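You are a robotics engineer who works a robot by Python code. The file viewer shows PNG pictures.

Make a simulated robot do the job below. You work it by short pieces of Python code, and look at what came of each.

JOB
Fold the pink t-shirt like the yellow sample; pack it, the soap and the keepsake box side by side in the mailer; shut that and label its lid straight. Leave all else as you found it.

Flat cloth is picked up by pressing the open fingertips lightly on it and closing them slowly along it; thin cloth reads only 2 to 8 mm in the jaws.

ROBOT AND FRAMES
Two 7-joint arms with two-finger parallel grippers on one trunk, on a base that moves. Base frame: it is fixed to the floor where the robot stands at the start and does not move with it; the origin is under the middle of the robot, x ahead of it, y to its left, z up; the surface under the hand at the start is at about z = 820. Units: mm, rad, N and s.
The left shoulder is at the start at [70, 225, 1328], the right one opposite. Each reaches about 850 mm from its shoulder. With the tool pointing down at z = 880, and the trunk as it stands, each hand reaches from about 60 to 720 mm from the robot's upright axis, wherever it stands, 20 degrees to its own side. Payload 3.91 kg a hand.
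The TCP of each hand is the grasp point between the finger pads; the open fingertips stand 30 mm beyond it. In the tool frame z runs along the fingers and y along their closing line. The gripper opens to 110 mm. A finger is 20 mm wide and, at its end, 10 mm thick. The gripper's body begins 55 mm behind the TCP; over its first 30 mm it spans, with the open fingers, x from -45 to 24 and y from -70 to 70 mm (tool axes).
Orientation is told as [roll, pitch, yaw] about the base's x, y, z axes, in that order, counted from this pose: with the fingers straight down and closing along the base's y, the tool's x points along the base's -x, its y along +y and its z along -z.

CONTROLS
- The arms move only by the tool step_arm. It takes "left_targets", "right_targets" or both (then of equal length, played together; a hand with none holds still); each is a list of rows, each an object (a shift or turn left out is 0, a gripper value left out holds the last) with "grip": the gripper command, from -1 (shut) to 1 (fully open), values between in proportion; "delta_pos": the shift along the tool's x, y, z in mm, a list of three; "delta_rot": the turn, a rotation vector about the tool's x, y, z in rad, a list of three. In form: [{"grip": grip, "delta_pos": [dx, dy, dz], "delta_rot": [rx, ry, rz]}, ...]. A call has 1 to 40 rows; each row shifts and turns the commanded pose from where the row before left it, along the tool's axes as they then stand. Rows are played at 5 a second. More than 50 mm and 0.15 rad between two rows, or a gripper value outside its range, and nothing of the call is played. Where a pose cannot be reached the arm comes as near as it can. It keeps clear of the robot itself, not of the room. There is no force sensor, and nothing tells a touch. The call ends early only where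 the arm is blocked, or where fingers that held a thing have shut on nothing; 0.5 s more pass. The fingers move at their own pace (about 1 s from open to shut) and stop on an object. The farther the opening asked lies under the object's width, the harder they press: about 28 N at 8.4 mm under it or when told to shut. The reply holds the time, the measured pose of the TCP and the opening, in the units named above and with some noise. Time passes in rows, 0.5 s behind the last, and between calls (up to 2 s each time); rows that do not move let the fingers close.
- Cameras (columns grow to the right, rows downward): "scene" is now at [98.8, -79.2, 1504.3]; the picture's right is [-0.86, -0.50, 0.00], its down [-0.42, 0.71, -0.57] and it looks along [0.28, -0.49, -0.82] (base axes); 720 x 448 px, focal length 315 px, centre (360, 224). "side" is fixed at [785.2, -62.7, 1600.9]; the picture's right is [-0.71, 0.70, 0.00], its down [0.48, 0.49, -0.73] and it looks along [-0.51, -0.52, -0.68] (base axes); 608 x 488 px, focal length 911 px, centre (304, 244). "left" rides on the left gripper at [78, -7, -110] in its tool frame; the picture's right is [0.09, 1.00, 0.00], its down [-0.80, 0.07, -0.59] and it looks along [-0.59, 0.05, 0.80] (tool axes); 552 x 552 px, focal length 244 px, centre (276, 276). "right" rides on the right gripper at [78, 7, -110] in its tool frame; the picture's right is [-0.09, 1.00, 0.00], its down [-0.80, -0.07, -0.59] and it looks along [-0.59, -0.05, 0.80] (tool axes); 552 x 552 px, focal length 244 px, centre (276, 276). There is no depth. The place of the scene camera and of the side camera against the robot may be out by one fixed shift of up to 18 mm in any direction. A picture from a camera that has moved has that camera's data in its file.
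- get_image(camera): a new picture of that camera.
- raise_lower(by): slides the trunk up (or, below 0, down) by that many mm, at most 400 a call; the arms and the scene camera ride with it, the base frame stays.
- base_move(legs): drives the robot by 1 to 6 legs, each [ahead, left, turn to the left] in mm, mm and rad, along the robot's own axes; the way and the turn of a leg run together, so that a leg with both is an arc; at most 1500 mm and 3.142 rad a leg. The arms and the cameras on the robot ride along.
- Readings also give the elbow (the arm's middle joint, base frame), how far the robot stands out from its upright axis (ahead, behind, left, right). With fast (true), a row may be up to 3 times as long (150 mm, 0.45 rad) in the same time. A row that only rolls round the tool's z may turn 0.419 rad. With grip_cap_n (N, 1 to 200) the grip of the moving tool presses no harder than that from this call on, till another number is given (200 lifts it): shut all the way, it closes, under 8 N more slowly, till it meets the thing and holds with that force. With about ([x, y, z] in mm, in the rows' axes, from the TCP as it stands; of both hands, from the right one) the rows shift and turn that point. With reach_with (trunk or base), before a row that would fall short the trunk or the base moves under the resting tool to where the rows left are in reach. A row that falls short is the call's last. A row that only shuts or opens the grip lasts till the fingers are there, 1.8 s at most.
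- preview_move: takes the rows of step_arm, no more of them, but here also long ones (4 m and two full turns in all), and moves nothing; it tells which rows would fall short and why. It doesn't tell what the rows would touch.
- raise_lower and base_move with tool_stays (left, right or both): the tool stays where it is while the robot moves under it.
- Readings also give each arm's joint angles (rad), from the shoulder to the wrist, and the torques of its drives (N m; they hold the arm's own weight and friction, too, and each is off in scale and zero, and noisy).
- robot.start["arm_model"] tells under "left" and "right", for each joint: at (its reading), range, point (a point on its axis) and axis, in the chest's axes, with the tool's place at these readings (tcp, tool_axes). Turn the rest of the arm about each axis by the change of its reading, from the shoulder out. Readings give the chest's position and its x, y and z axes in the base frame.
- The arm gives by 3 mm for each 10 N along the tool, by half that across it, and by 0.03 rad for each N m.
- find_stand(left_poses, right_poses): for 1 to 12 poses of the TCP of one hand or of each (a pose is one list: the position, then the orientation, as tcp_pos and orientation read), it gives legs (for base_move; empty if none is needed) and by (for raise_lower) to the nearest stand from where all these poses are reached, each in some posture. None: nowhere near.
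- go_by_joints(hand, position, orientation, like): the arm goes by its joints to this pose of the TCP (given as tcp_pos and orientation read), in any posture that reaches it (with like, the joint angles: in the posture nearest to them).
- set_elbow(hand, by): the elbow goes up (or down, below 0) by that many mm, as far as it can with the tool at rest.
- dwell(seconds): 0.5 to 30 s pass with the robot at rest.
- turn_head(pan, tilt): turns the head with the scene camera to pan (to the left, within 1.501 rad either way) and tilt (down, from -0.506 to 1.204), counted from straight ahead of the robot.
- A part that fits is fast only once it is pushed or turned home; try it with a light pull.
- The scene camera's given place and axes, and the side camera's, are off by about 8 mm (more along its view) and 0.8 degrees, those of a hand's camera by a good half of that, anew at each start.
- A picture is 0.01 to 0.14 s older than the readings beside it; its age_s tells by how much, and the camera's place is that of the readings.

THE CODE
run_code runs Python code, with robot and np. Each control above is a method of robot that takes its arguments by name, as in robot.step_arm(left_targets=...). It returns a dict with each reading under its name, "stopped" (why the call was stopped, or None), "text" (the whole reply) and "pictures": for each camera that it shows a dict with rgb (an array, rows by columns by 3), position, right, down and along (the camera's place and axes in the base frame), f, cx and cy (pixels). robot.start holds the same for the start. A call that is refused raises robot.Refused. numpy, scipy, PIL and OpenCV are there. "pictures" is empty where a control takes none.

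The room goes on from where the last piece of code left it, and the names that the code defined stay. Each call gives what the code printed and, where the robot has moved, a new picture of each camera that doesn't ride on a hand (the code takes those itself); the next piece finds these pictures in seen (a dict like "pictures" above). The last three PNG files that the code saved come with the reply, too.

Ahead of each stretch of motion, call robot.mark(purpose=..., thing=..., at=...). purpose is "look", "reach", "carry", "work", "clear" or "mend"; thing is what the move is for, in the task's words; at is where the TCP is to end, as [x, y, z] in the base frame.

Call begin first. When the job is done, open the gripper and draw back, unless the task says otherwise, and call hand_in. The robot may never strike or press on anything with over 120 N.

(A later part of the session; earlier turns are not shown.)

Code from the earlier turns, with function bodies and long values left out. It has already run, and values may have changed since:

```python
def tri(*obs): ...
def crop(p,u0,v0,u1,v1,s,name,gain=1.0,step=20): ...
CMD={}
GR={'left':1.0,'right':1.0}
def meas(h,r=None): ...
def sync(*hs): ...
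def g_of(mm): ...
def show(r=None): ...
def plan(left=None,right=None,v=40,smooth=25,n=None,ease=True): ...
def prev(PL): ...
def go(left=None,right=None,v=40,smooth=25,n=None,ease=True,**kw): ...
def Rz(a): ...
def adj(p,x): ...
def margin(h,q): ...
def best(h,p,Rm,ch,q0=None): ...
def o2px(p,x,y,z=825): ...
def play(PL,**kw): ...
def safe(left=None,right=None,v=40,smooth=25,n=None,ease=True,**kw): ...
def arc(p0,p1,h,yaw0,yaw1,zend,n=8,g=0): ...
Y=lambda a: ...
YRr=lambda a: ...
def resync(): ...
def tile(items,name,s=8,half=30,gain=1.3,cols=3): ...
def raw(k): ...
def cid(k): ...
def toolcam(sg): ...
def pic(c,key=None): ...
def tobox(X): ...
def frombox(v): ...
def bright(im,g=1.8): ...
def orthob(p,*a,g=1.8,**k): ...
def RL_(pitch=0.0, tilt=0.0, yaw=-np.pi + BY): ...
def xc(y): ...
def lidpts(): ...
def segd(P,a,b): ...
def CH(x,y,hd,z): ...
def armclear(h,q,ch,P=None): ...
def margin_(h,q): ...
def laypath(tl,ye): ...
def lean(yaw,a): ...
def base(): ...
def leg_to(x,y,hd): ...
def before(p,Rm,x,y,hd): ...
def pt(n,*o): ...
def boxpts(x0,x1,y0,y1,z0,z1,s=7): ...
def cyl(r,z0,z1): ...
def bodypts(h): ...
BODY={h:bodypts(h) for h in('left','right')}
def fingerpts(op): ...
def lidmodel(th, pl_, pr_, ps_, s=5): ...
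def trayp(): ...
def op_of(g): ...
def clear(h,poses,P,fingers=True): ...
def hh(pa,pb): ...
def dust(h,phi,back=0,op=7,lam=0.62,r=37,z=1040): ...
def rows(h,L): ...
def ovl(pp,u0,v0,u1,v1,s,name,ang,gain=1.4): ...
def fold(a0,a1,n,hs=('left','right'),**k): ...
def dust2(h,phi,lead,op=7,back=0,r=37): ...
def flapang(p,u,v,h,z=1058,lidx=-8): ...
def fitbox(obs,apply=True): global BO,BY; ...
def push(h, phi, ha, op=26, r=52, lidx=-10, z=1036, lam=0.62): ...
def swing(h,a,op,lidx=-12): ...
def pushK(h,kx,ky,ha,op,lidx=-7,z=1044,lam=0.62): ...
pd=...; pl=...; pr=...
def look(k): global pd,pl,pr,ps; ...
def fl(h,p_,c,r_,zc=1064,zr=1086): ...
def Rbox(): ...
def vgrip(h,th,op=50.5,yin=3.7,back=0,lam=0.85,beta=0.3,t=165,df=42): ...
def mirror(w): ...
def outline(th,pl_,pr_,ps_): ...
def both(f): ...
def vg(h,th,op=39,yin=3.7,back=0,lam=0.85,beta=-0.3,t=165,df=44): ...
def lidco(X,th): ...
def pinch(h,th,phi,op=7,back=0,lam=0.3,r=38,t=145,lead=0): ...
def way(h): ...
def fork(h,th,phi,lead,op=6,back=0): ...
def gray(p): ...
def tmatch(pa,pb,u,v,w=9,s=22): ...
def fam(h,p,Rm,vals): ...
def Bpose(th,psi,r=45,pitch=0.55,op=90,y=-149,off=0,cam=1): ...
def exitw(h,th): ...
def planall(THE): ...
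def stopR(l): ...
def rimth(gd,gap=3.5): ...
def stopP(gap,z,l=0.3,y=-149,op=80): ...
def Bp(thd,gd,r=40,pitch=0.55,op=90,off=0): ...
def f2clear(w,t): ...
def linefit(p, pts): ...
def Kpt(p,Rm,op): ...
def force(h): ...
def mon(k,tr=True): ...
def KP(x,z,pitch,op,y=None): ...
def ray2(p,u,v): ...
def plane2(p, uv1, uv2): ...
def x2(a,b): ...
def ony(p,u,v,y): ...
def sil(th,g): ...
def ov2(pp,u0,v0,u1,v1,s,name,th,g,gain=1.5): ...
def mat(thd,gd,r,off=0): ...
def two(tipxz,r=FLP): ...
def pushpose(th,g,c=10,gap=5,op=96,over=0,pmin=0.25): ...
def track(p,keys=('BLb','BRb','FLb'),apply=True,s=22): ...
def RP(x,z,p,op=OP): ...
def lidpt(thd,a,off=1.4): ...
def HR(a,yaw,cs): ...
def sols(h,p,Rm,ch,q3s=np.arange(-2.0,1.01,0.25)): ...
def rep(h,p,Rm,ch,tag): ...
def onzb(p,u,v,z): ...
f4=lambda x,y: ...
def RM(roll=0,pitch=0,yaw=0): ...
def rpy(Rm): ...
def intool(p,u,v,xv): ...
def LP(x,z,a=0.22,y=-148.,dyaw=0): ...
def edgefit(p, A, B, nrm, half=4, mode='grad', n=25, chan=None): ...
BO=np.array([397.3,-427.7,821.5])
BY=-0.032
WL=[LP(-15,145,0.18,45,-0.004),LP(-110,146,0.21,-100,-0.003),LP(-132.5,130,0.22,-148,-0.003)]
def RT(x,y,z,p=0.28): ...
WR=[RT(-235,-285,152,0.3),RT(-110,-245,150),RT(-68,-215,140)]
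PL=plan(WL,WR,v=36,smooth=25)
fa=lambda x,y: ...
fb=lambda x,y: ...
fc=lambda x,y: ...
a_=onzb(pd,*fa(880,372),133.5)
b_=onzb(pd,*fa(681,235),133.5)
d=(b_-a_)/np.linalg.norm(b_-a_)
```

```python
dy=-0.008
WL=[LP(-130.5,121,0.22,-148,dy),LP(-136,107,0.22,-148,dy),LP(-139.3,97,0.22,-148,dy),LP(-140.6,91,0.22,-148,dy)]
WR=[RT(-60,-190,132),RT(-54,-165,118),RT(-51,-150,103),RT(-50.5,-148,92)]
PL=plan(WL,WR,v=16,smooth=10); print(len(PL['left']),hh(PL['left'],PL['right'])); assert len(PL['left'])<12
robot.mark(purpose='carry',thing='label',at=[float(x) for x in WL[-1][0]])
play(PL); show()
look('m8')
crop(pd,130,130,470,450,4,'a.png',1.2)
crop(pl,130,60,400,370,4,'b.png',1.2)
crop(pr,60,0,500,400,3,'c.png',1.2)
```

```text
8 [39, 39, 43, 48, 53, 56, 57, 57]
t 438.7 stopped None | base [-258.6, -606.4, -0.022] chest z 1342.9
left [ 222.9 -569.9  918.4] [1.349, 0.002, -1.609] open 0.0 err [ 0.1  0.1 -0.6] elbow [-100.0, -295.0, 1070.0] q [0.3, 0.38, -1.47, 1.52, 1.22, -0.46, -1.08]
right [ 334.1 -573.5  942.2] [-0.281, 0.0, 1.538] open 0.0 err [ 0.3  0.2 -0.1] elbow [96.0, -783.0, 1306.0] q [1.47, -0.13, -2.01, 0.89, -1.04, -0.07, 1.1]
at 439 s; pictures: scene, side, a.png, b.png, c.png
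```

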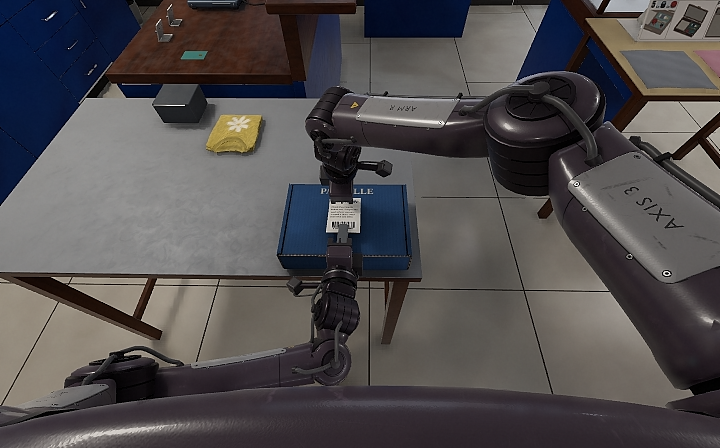

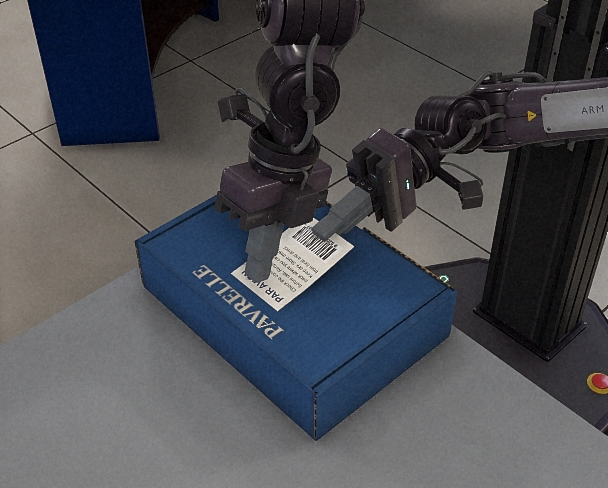

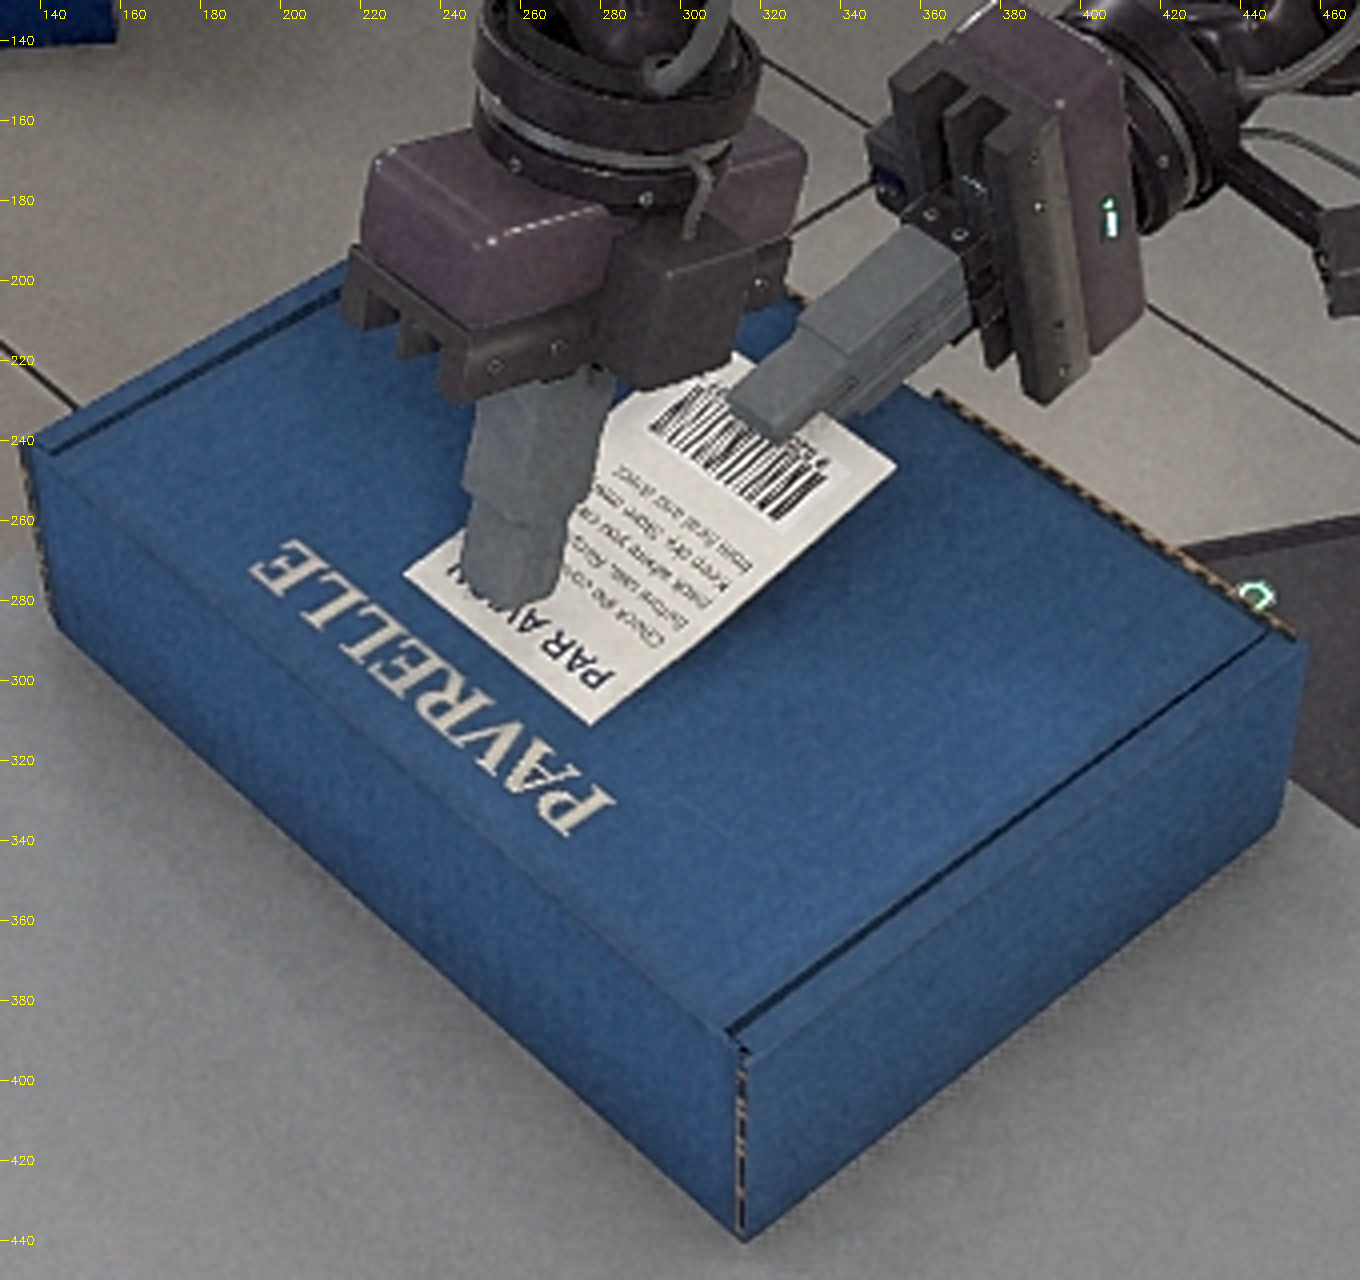

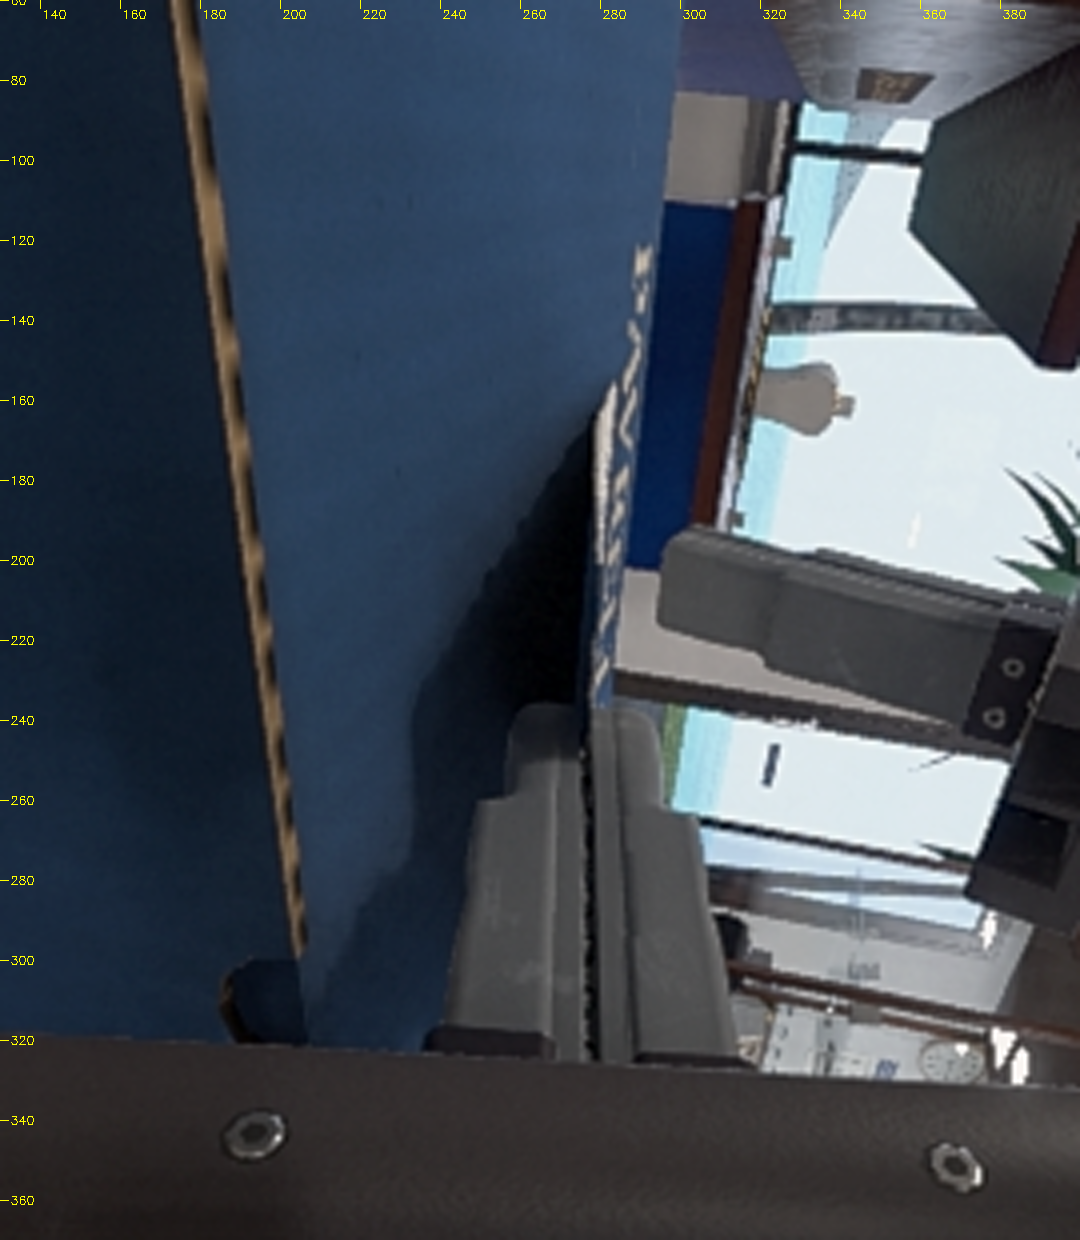

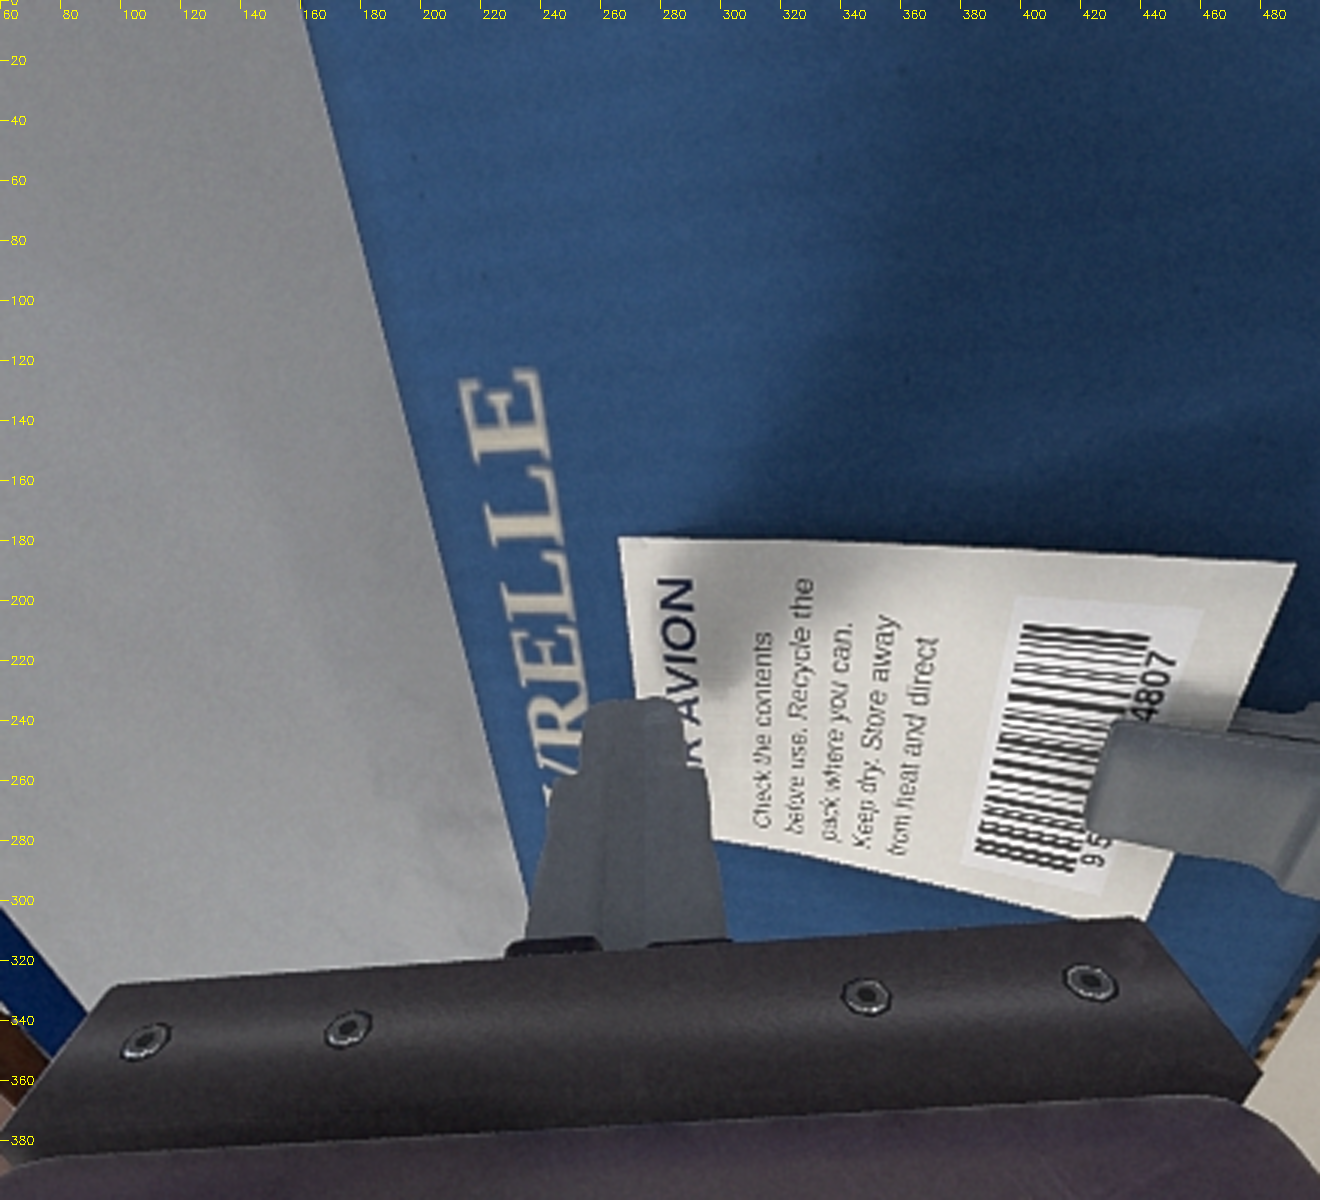

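```python
a_=onzb(pd,*fa(592,725),74); b_=onzb(pd,*fa(402,574),74); d=(b_-a_)/np.linalg.norm(b_-a_); nrm=np.cross(d,[0,0,1])
yawl=np.arctan2(d[0],-d[1])+edgefit(pd,a_+5*d,b_-5*d,nrm,half=2.5,n=14)[0]; print(np.round(a_,1),np.round(b_,1),'yaw',yawl)
assert abs(yawl)<0.02
W=[RT(-52,-147.5,79),RT(-52,-147.5,73.5)]
robot.mark(purpose='work',thing='label',at=[float(x) for x in W[-1][0]])
go(right=W,v=8,smooth=3)
print(np.round(Kpt(*meas('right'),0),1),np.round(force('right'),1),np.round(force('left'),1))
look('m9')
crop(pd,130,130,470,450,4,'a.png',1.2)
crop(pl,200,120,360,300,7,'b.png',1.2)
crop(pr,160,100,520,340,4,'c.png',1.2)
```

```text
[ -44.9 -106.5   74. ] [ -43.8 -182.5   74. ] yaw 0.006225016009452564
t 439.9 stopped None | base [-258.6, -606.4, -0.022] chest z 1343.7
left [ 222.9 -569.9  918.7] [1.349, 0.002, -1.609] open 0.0 err [ 0.1  0.1 -0.3] elbow [-99.0, -295.0, 1071.0] q [0.3, 0.38, -1.47, 1.51, 1.22, -0.46, -1.08]
right [ 332.8 -572.8  925.5] [-0.283, -0.002, 1.536] open 0.0 err [0.5 0.4 1.7] elbow [94.0, -777.0, 1298.0] q [1.45, -0.16, -2.06, 0.85, -1.0, -0.05, 1.11]
[ -51.4 -147.1   75.2] [-4.5 -2.7 -6.4] [-0.2 -0.4  2.2]
at 440 s; pictures: scene, side, a.png, b.png, c.png
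```

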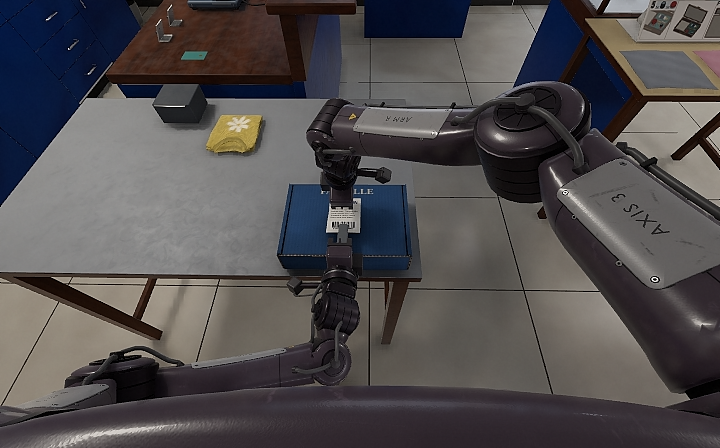

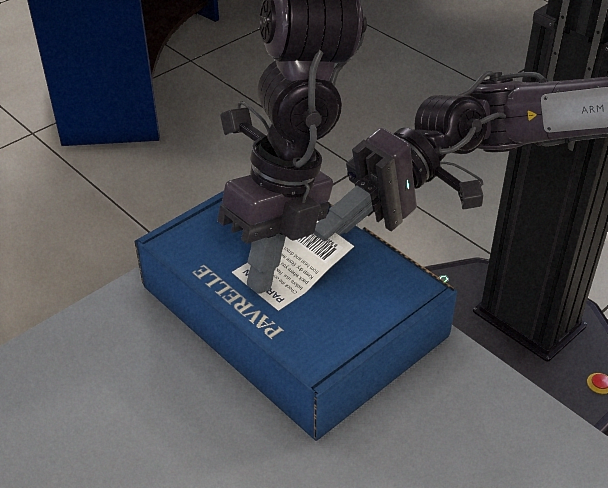

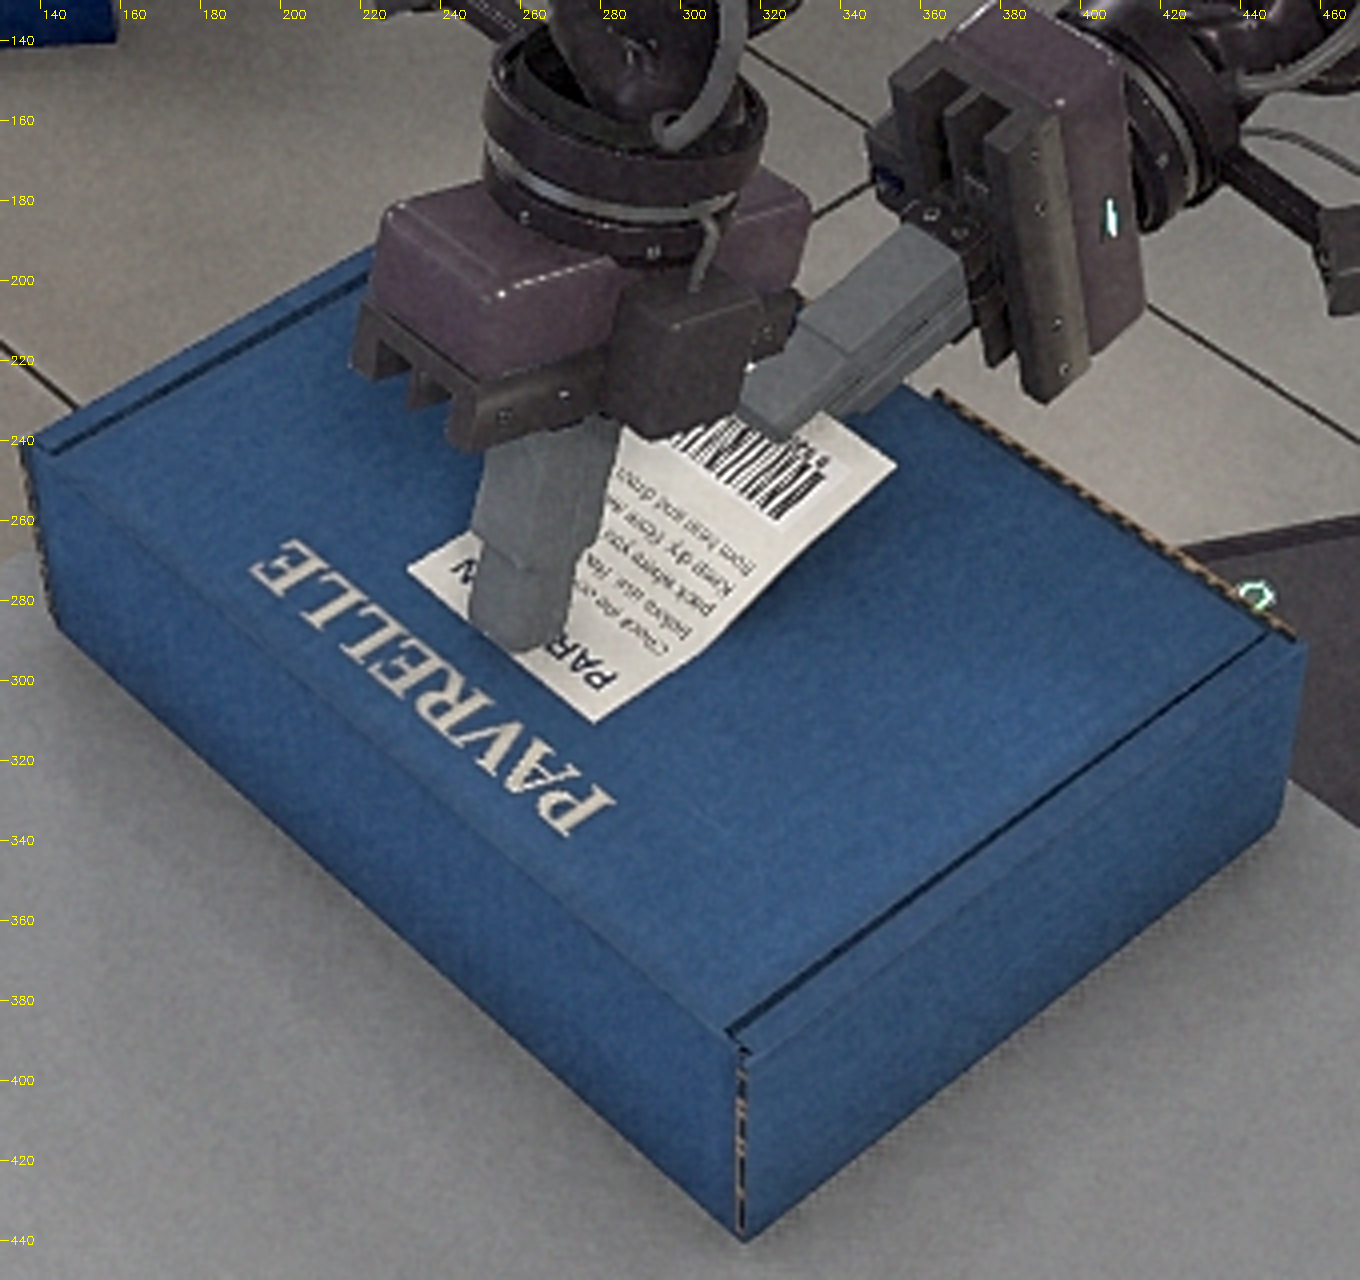

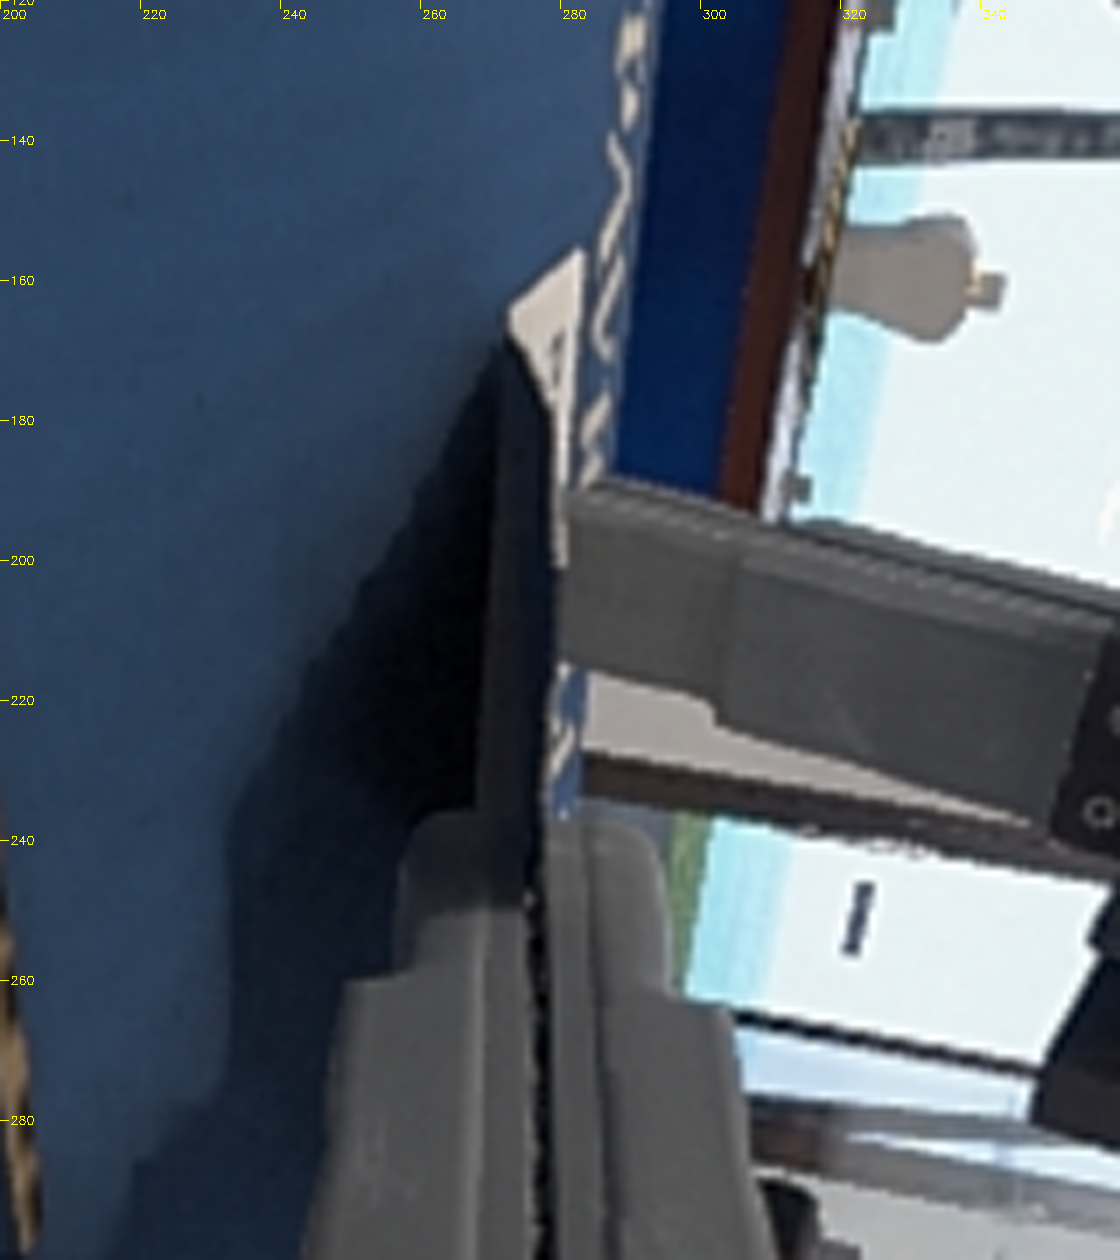

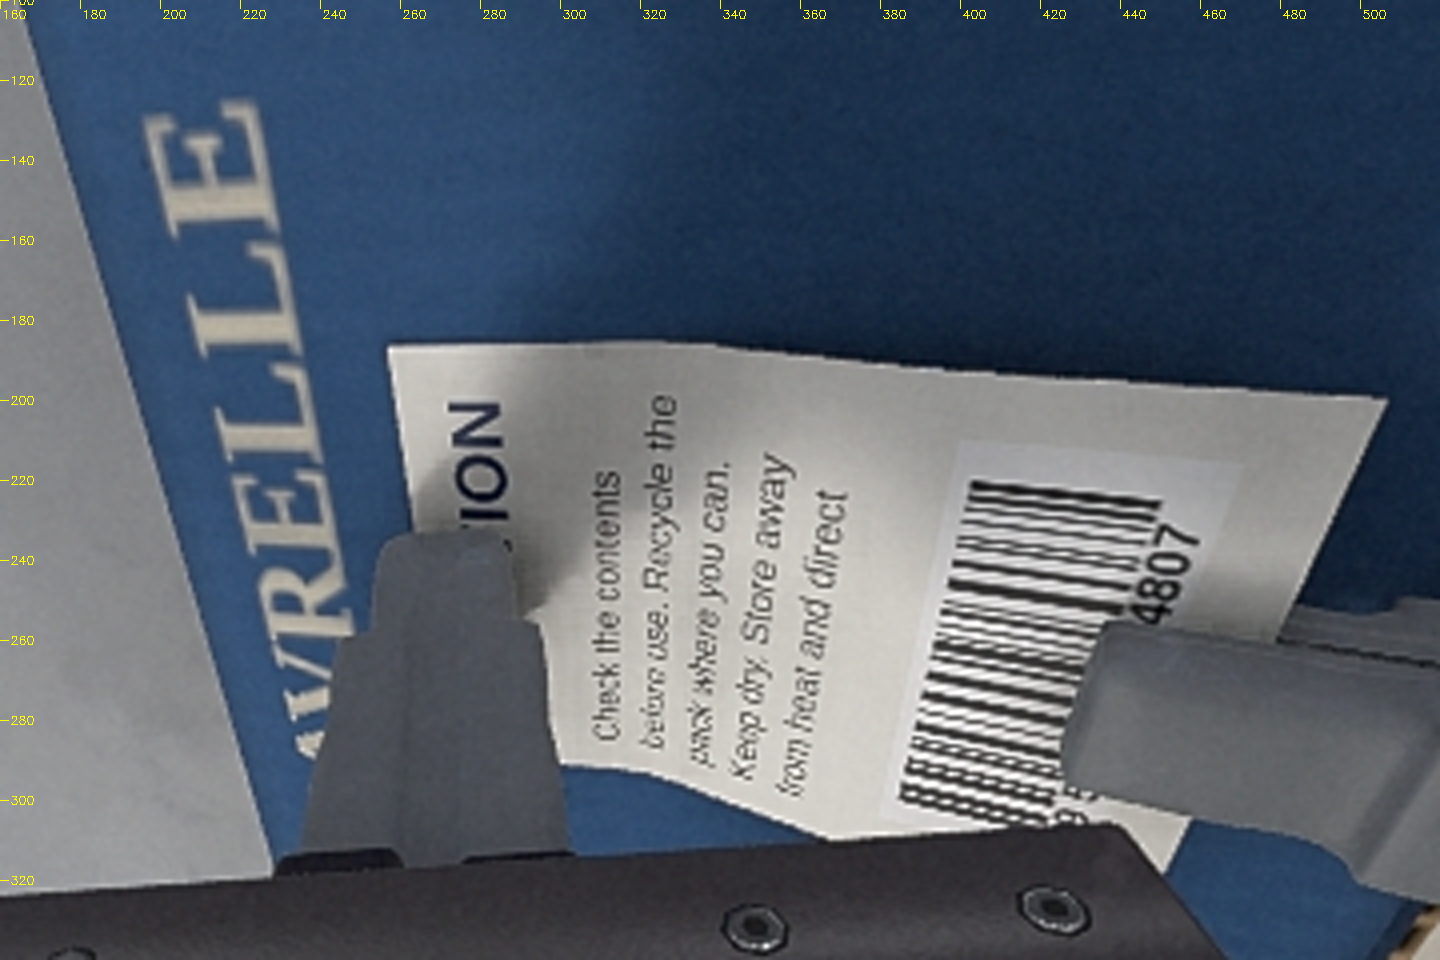

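```python
w0=LP(-140.6,93,0.22,-148,dy)
WL=[LP(-172,99,0.22,-148,dy)[:2]+(16,),LP(-215,125,0.26,-110,dy)[:2]+(25,),LP(-215,185,0.35,40,dy)[:2]+(45,)]
robot.mark(purpose='clear',thing='label',at=[float(x) for x in WL[-1][0]])
cm=CMD['left']; gm=GR['left']; CMD['left']=w0[:2]; GR['left']=g_of(15)
PL=plan(left=WL,v=30,smooth=15); CMD['left']=cm; GR['left']=gm
prev(PL); print(hh(PL['left'],[CMD['right']]*len(PL['left'])))
play({'left':[(w0[0],w0[1],g_of(15)),(w0[0],w0[1],g_of(15))]}); show()
look('m10')
crop(pl,200,120,360,300,7,'b.png',1.2)
crop(pr,160,100,552,340,3,'c.png',1.2)
```

```text
11 rows: every row is in reach
[62, 82, 102, 120, 124, 126, 131, 141, 152, 163, 168]
t 440.5 stopped None | base [-258.6, -606.4, -0.022] chest z 1343.6
left [ 223.  -570.   920.9] [1.347, 0.0, -1.609] open 15.0 err [ 0.2 -0.  -0.1] elbow [-99.0, -294.0, 1071.0] q [0.3, 0.38, -1.47, 1.52, 1.22, -0.46, -1.09]
right [ 332.8 -572.7  925.4] [-0.283, -0.002, 1.538] open 0.0 err [0.5 0.5 1.6] elbow [94.0, -777.0, 1298.0] q [1.45, -0.16, -2.06, 0.85, -1.0, -0.05, 1.11]
at 441 s; pictures: scene, side, b.png, c.png
```

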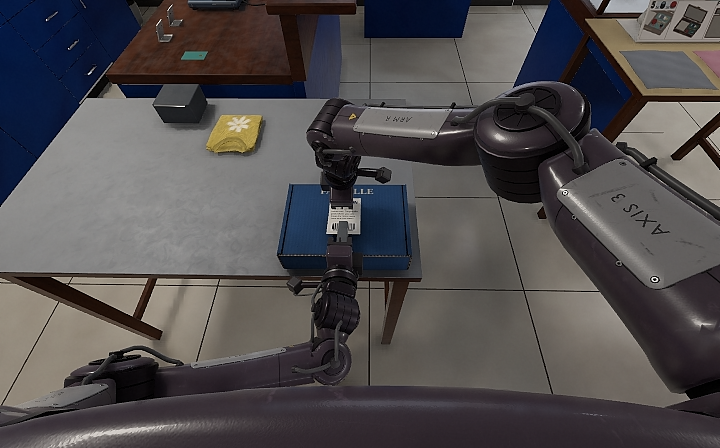

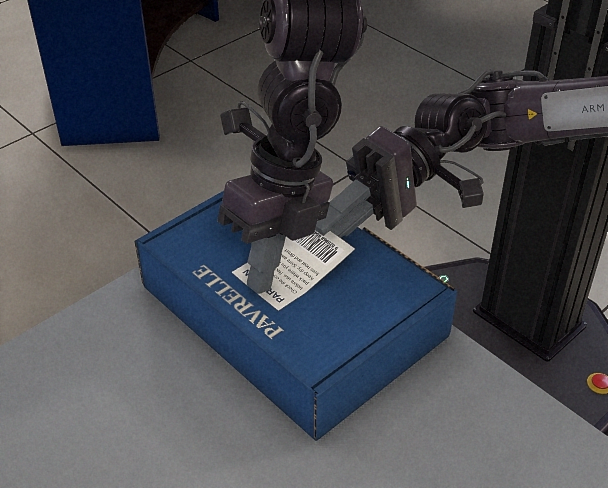

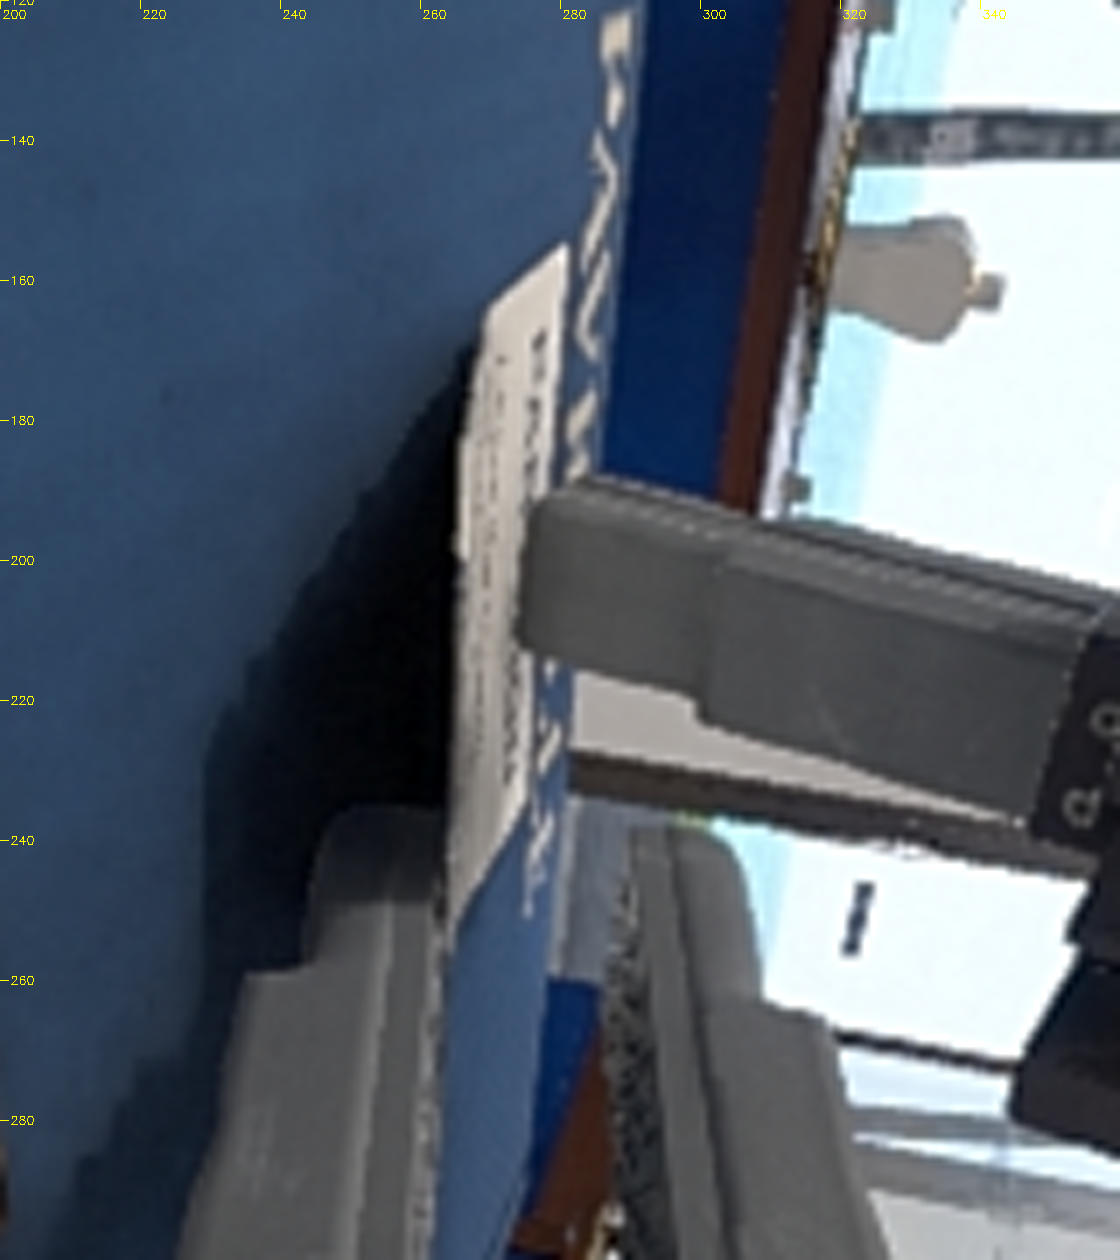

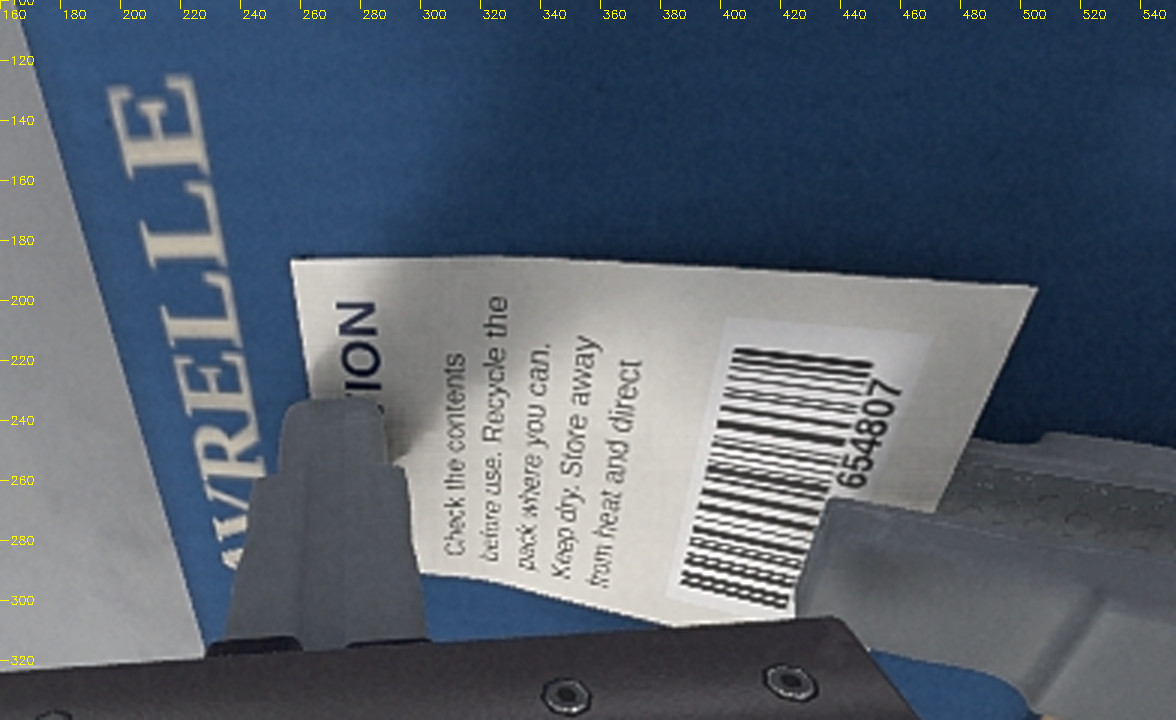

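```python
play(PL); show()
look('m11')
crop(pd,130,130,470,450,4,'a.png',1.2)
crop(pr,160,100,552,340,3,'c.png',1.2)
print(hh([CMD['left']]*3,[RT(-145,y_,71) for y_ in (-120,-148,-175)]))
```

```text
t 443.3 stopped None | base [-258.6, -606.4, -0.022] chest z 1342.1
left [ 155.  -379.2 1016.6] [1.227, 0.0, -1.609] open 44.2 err [-0.5  0.5 -0.2] elbow [-178.0, -113.0, 1213.0] q [-0.02, 1.19, -1.18, 2.27, 1.07, -0.51, -0.97]
right [ 332.8 -572.7  925.4] [-0.283, 0.0, 1.536] open 0.0 err [0.5 0.5 1.6] elbow [94.0, -777.0, 1297.0] q [1.45, -0.15, -2.06, 0.85, -1.0, -0.05, 1.11]
[94, 119, 141]
at 443 s; pictures: scene, side, a.png, c.png
```

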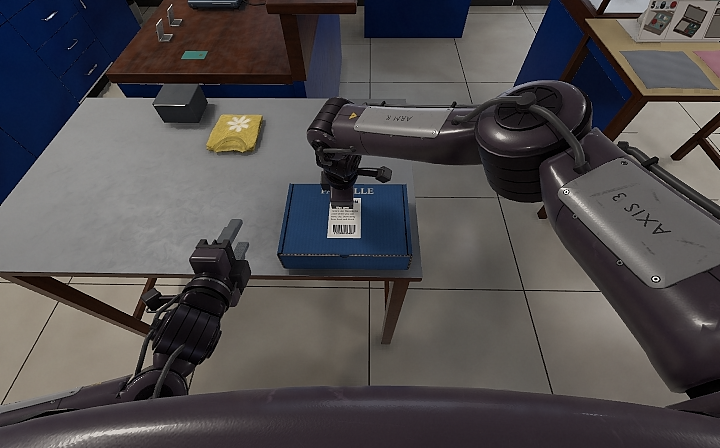

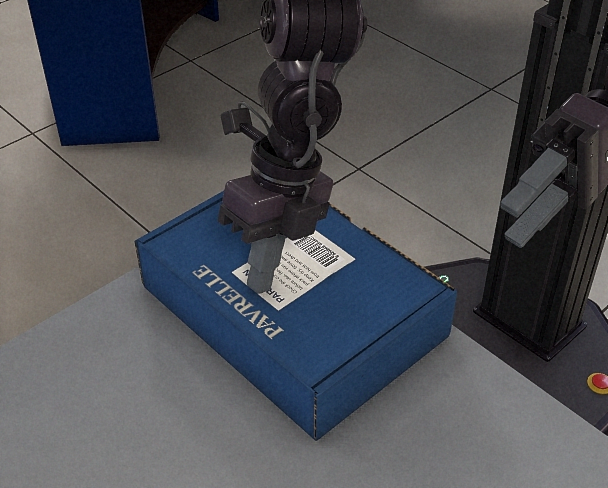

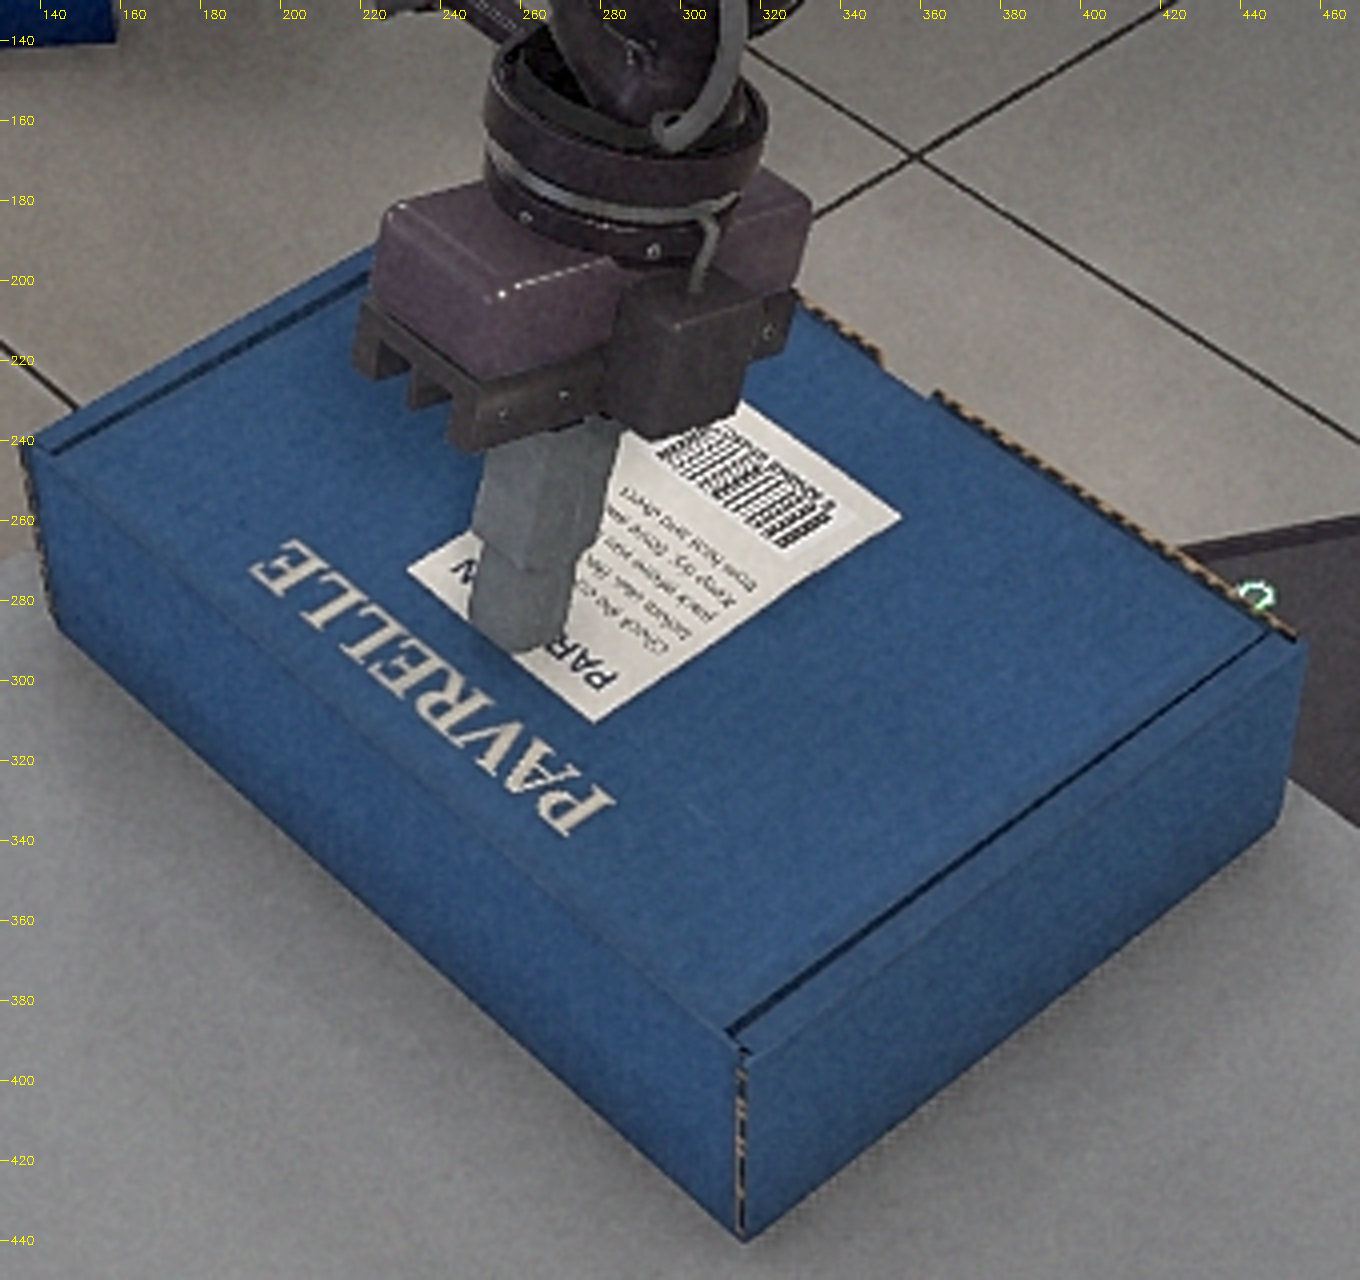

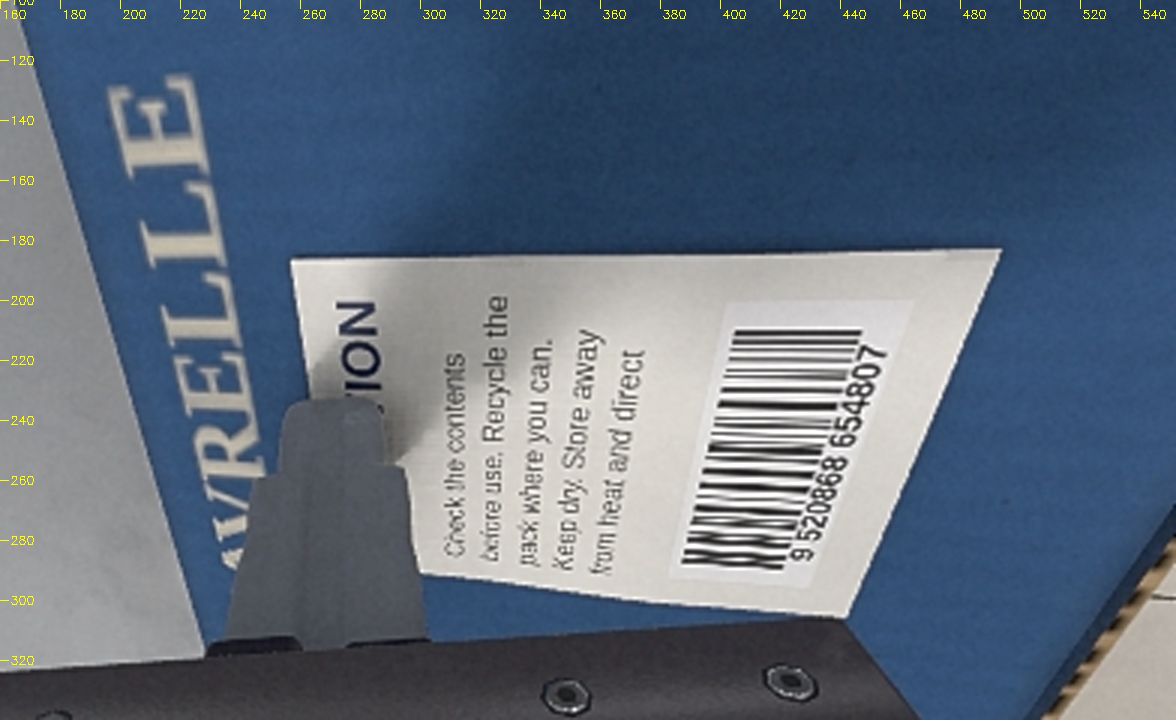

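```python
def zl(x): return 72.5+(x+52)*0.022
W=[RT(-60,-147,zl(-60)),RT(-100,-146.5,zl(-100))]
robot.mark(purpose='work',thing='label',at=[float(x) for x in RT(-143,-146.5,zl(-143))[0]])
go(right=W,v=9,smooth=3)
print(np.round(Kpt(*meas('right'),0),1),np.round(force('right'),1))
look('m12'); track(pd,s=6,apply=False)
crop(pd,130,130,470,450,4,'a.png',1.2)
crop(pr,100,100,552,340,3,'c.png',1.2)
```

```text
t 445.4 stopped None | base [-258.6, -606.4, -0.022] chest z 1342.1
left [ 155.5 -379.2 1016.6] [1.227, 0.0, -1.609] open 44.2 err [-0.   0.5 -0.2] elbow [-178.0, -113.0, 1213.0] q [-0.02, 1.19, -1.18, 2.27, 1.07, -0.51, -0.98]
right [ 287.  -569.8  924.9] [-0.29, -0.002, 1.534] open 0.0 err [2.6 0.9 3.1] elbow [99.0, -804.0, 1302.0] q [1.47, -0.06, -2.02, 1.12, -1.03, -0.18, 1.24]
[ -97.1 -145.5   74.7] [-19.4  -6.3 -13.6]
BLb [ 12.25 -21.75] 0.21; BRb [22.5 -8. ] 0.32; FLb [ 17.75 -13.  ] 0.9;
at 446 s; pictures: scene, side, a.png, c.png
```

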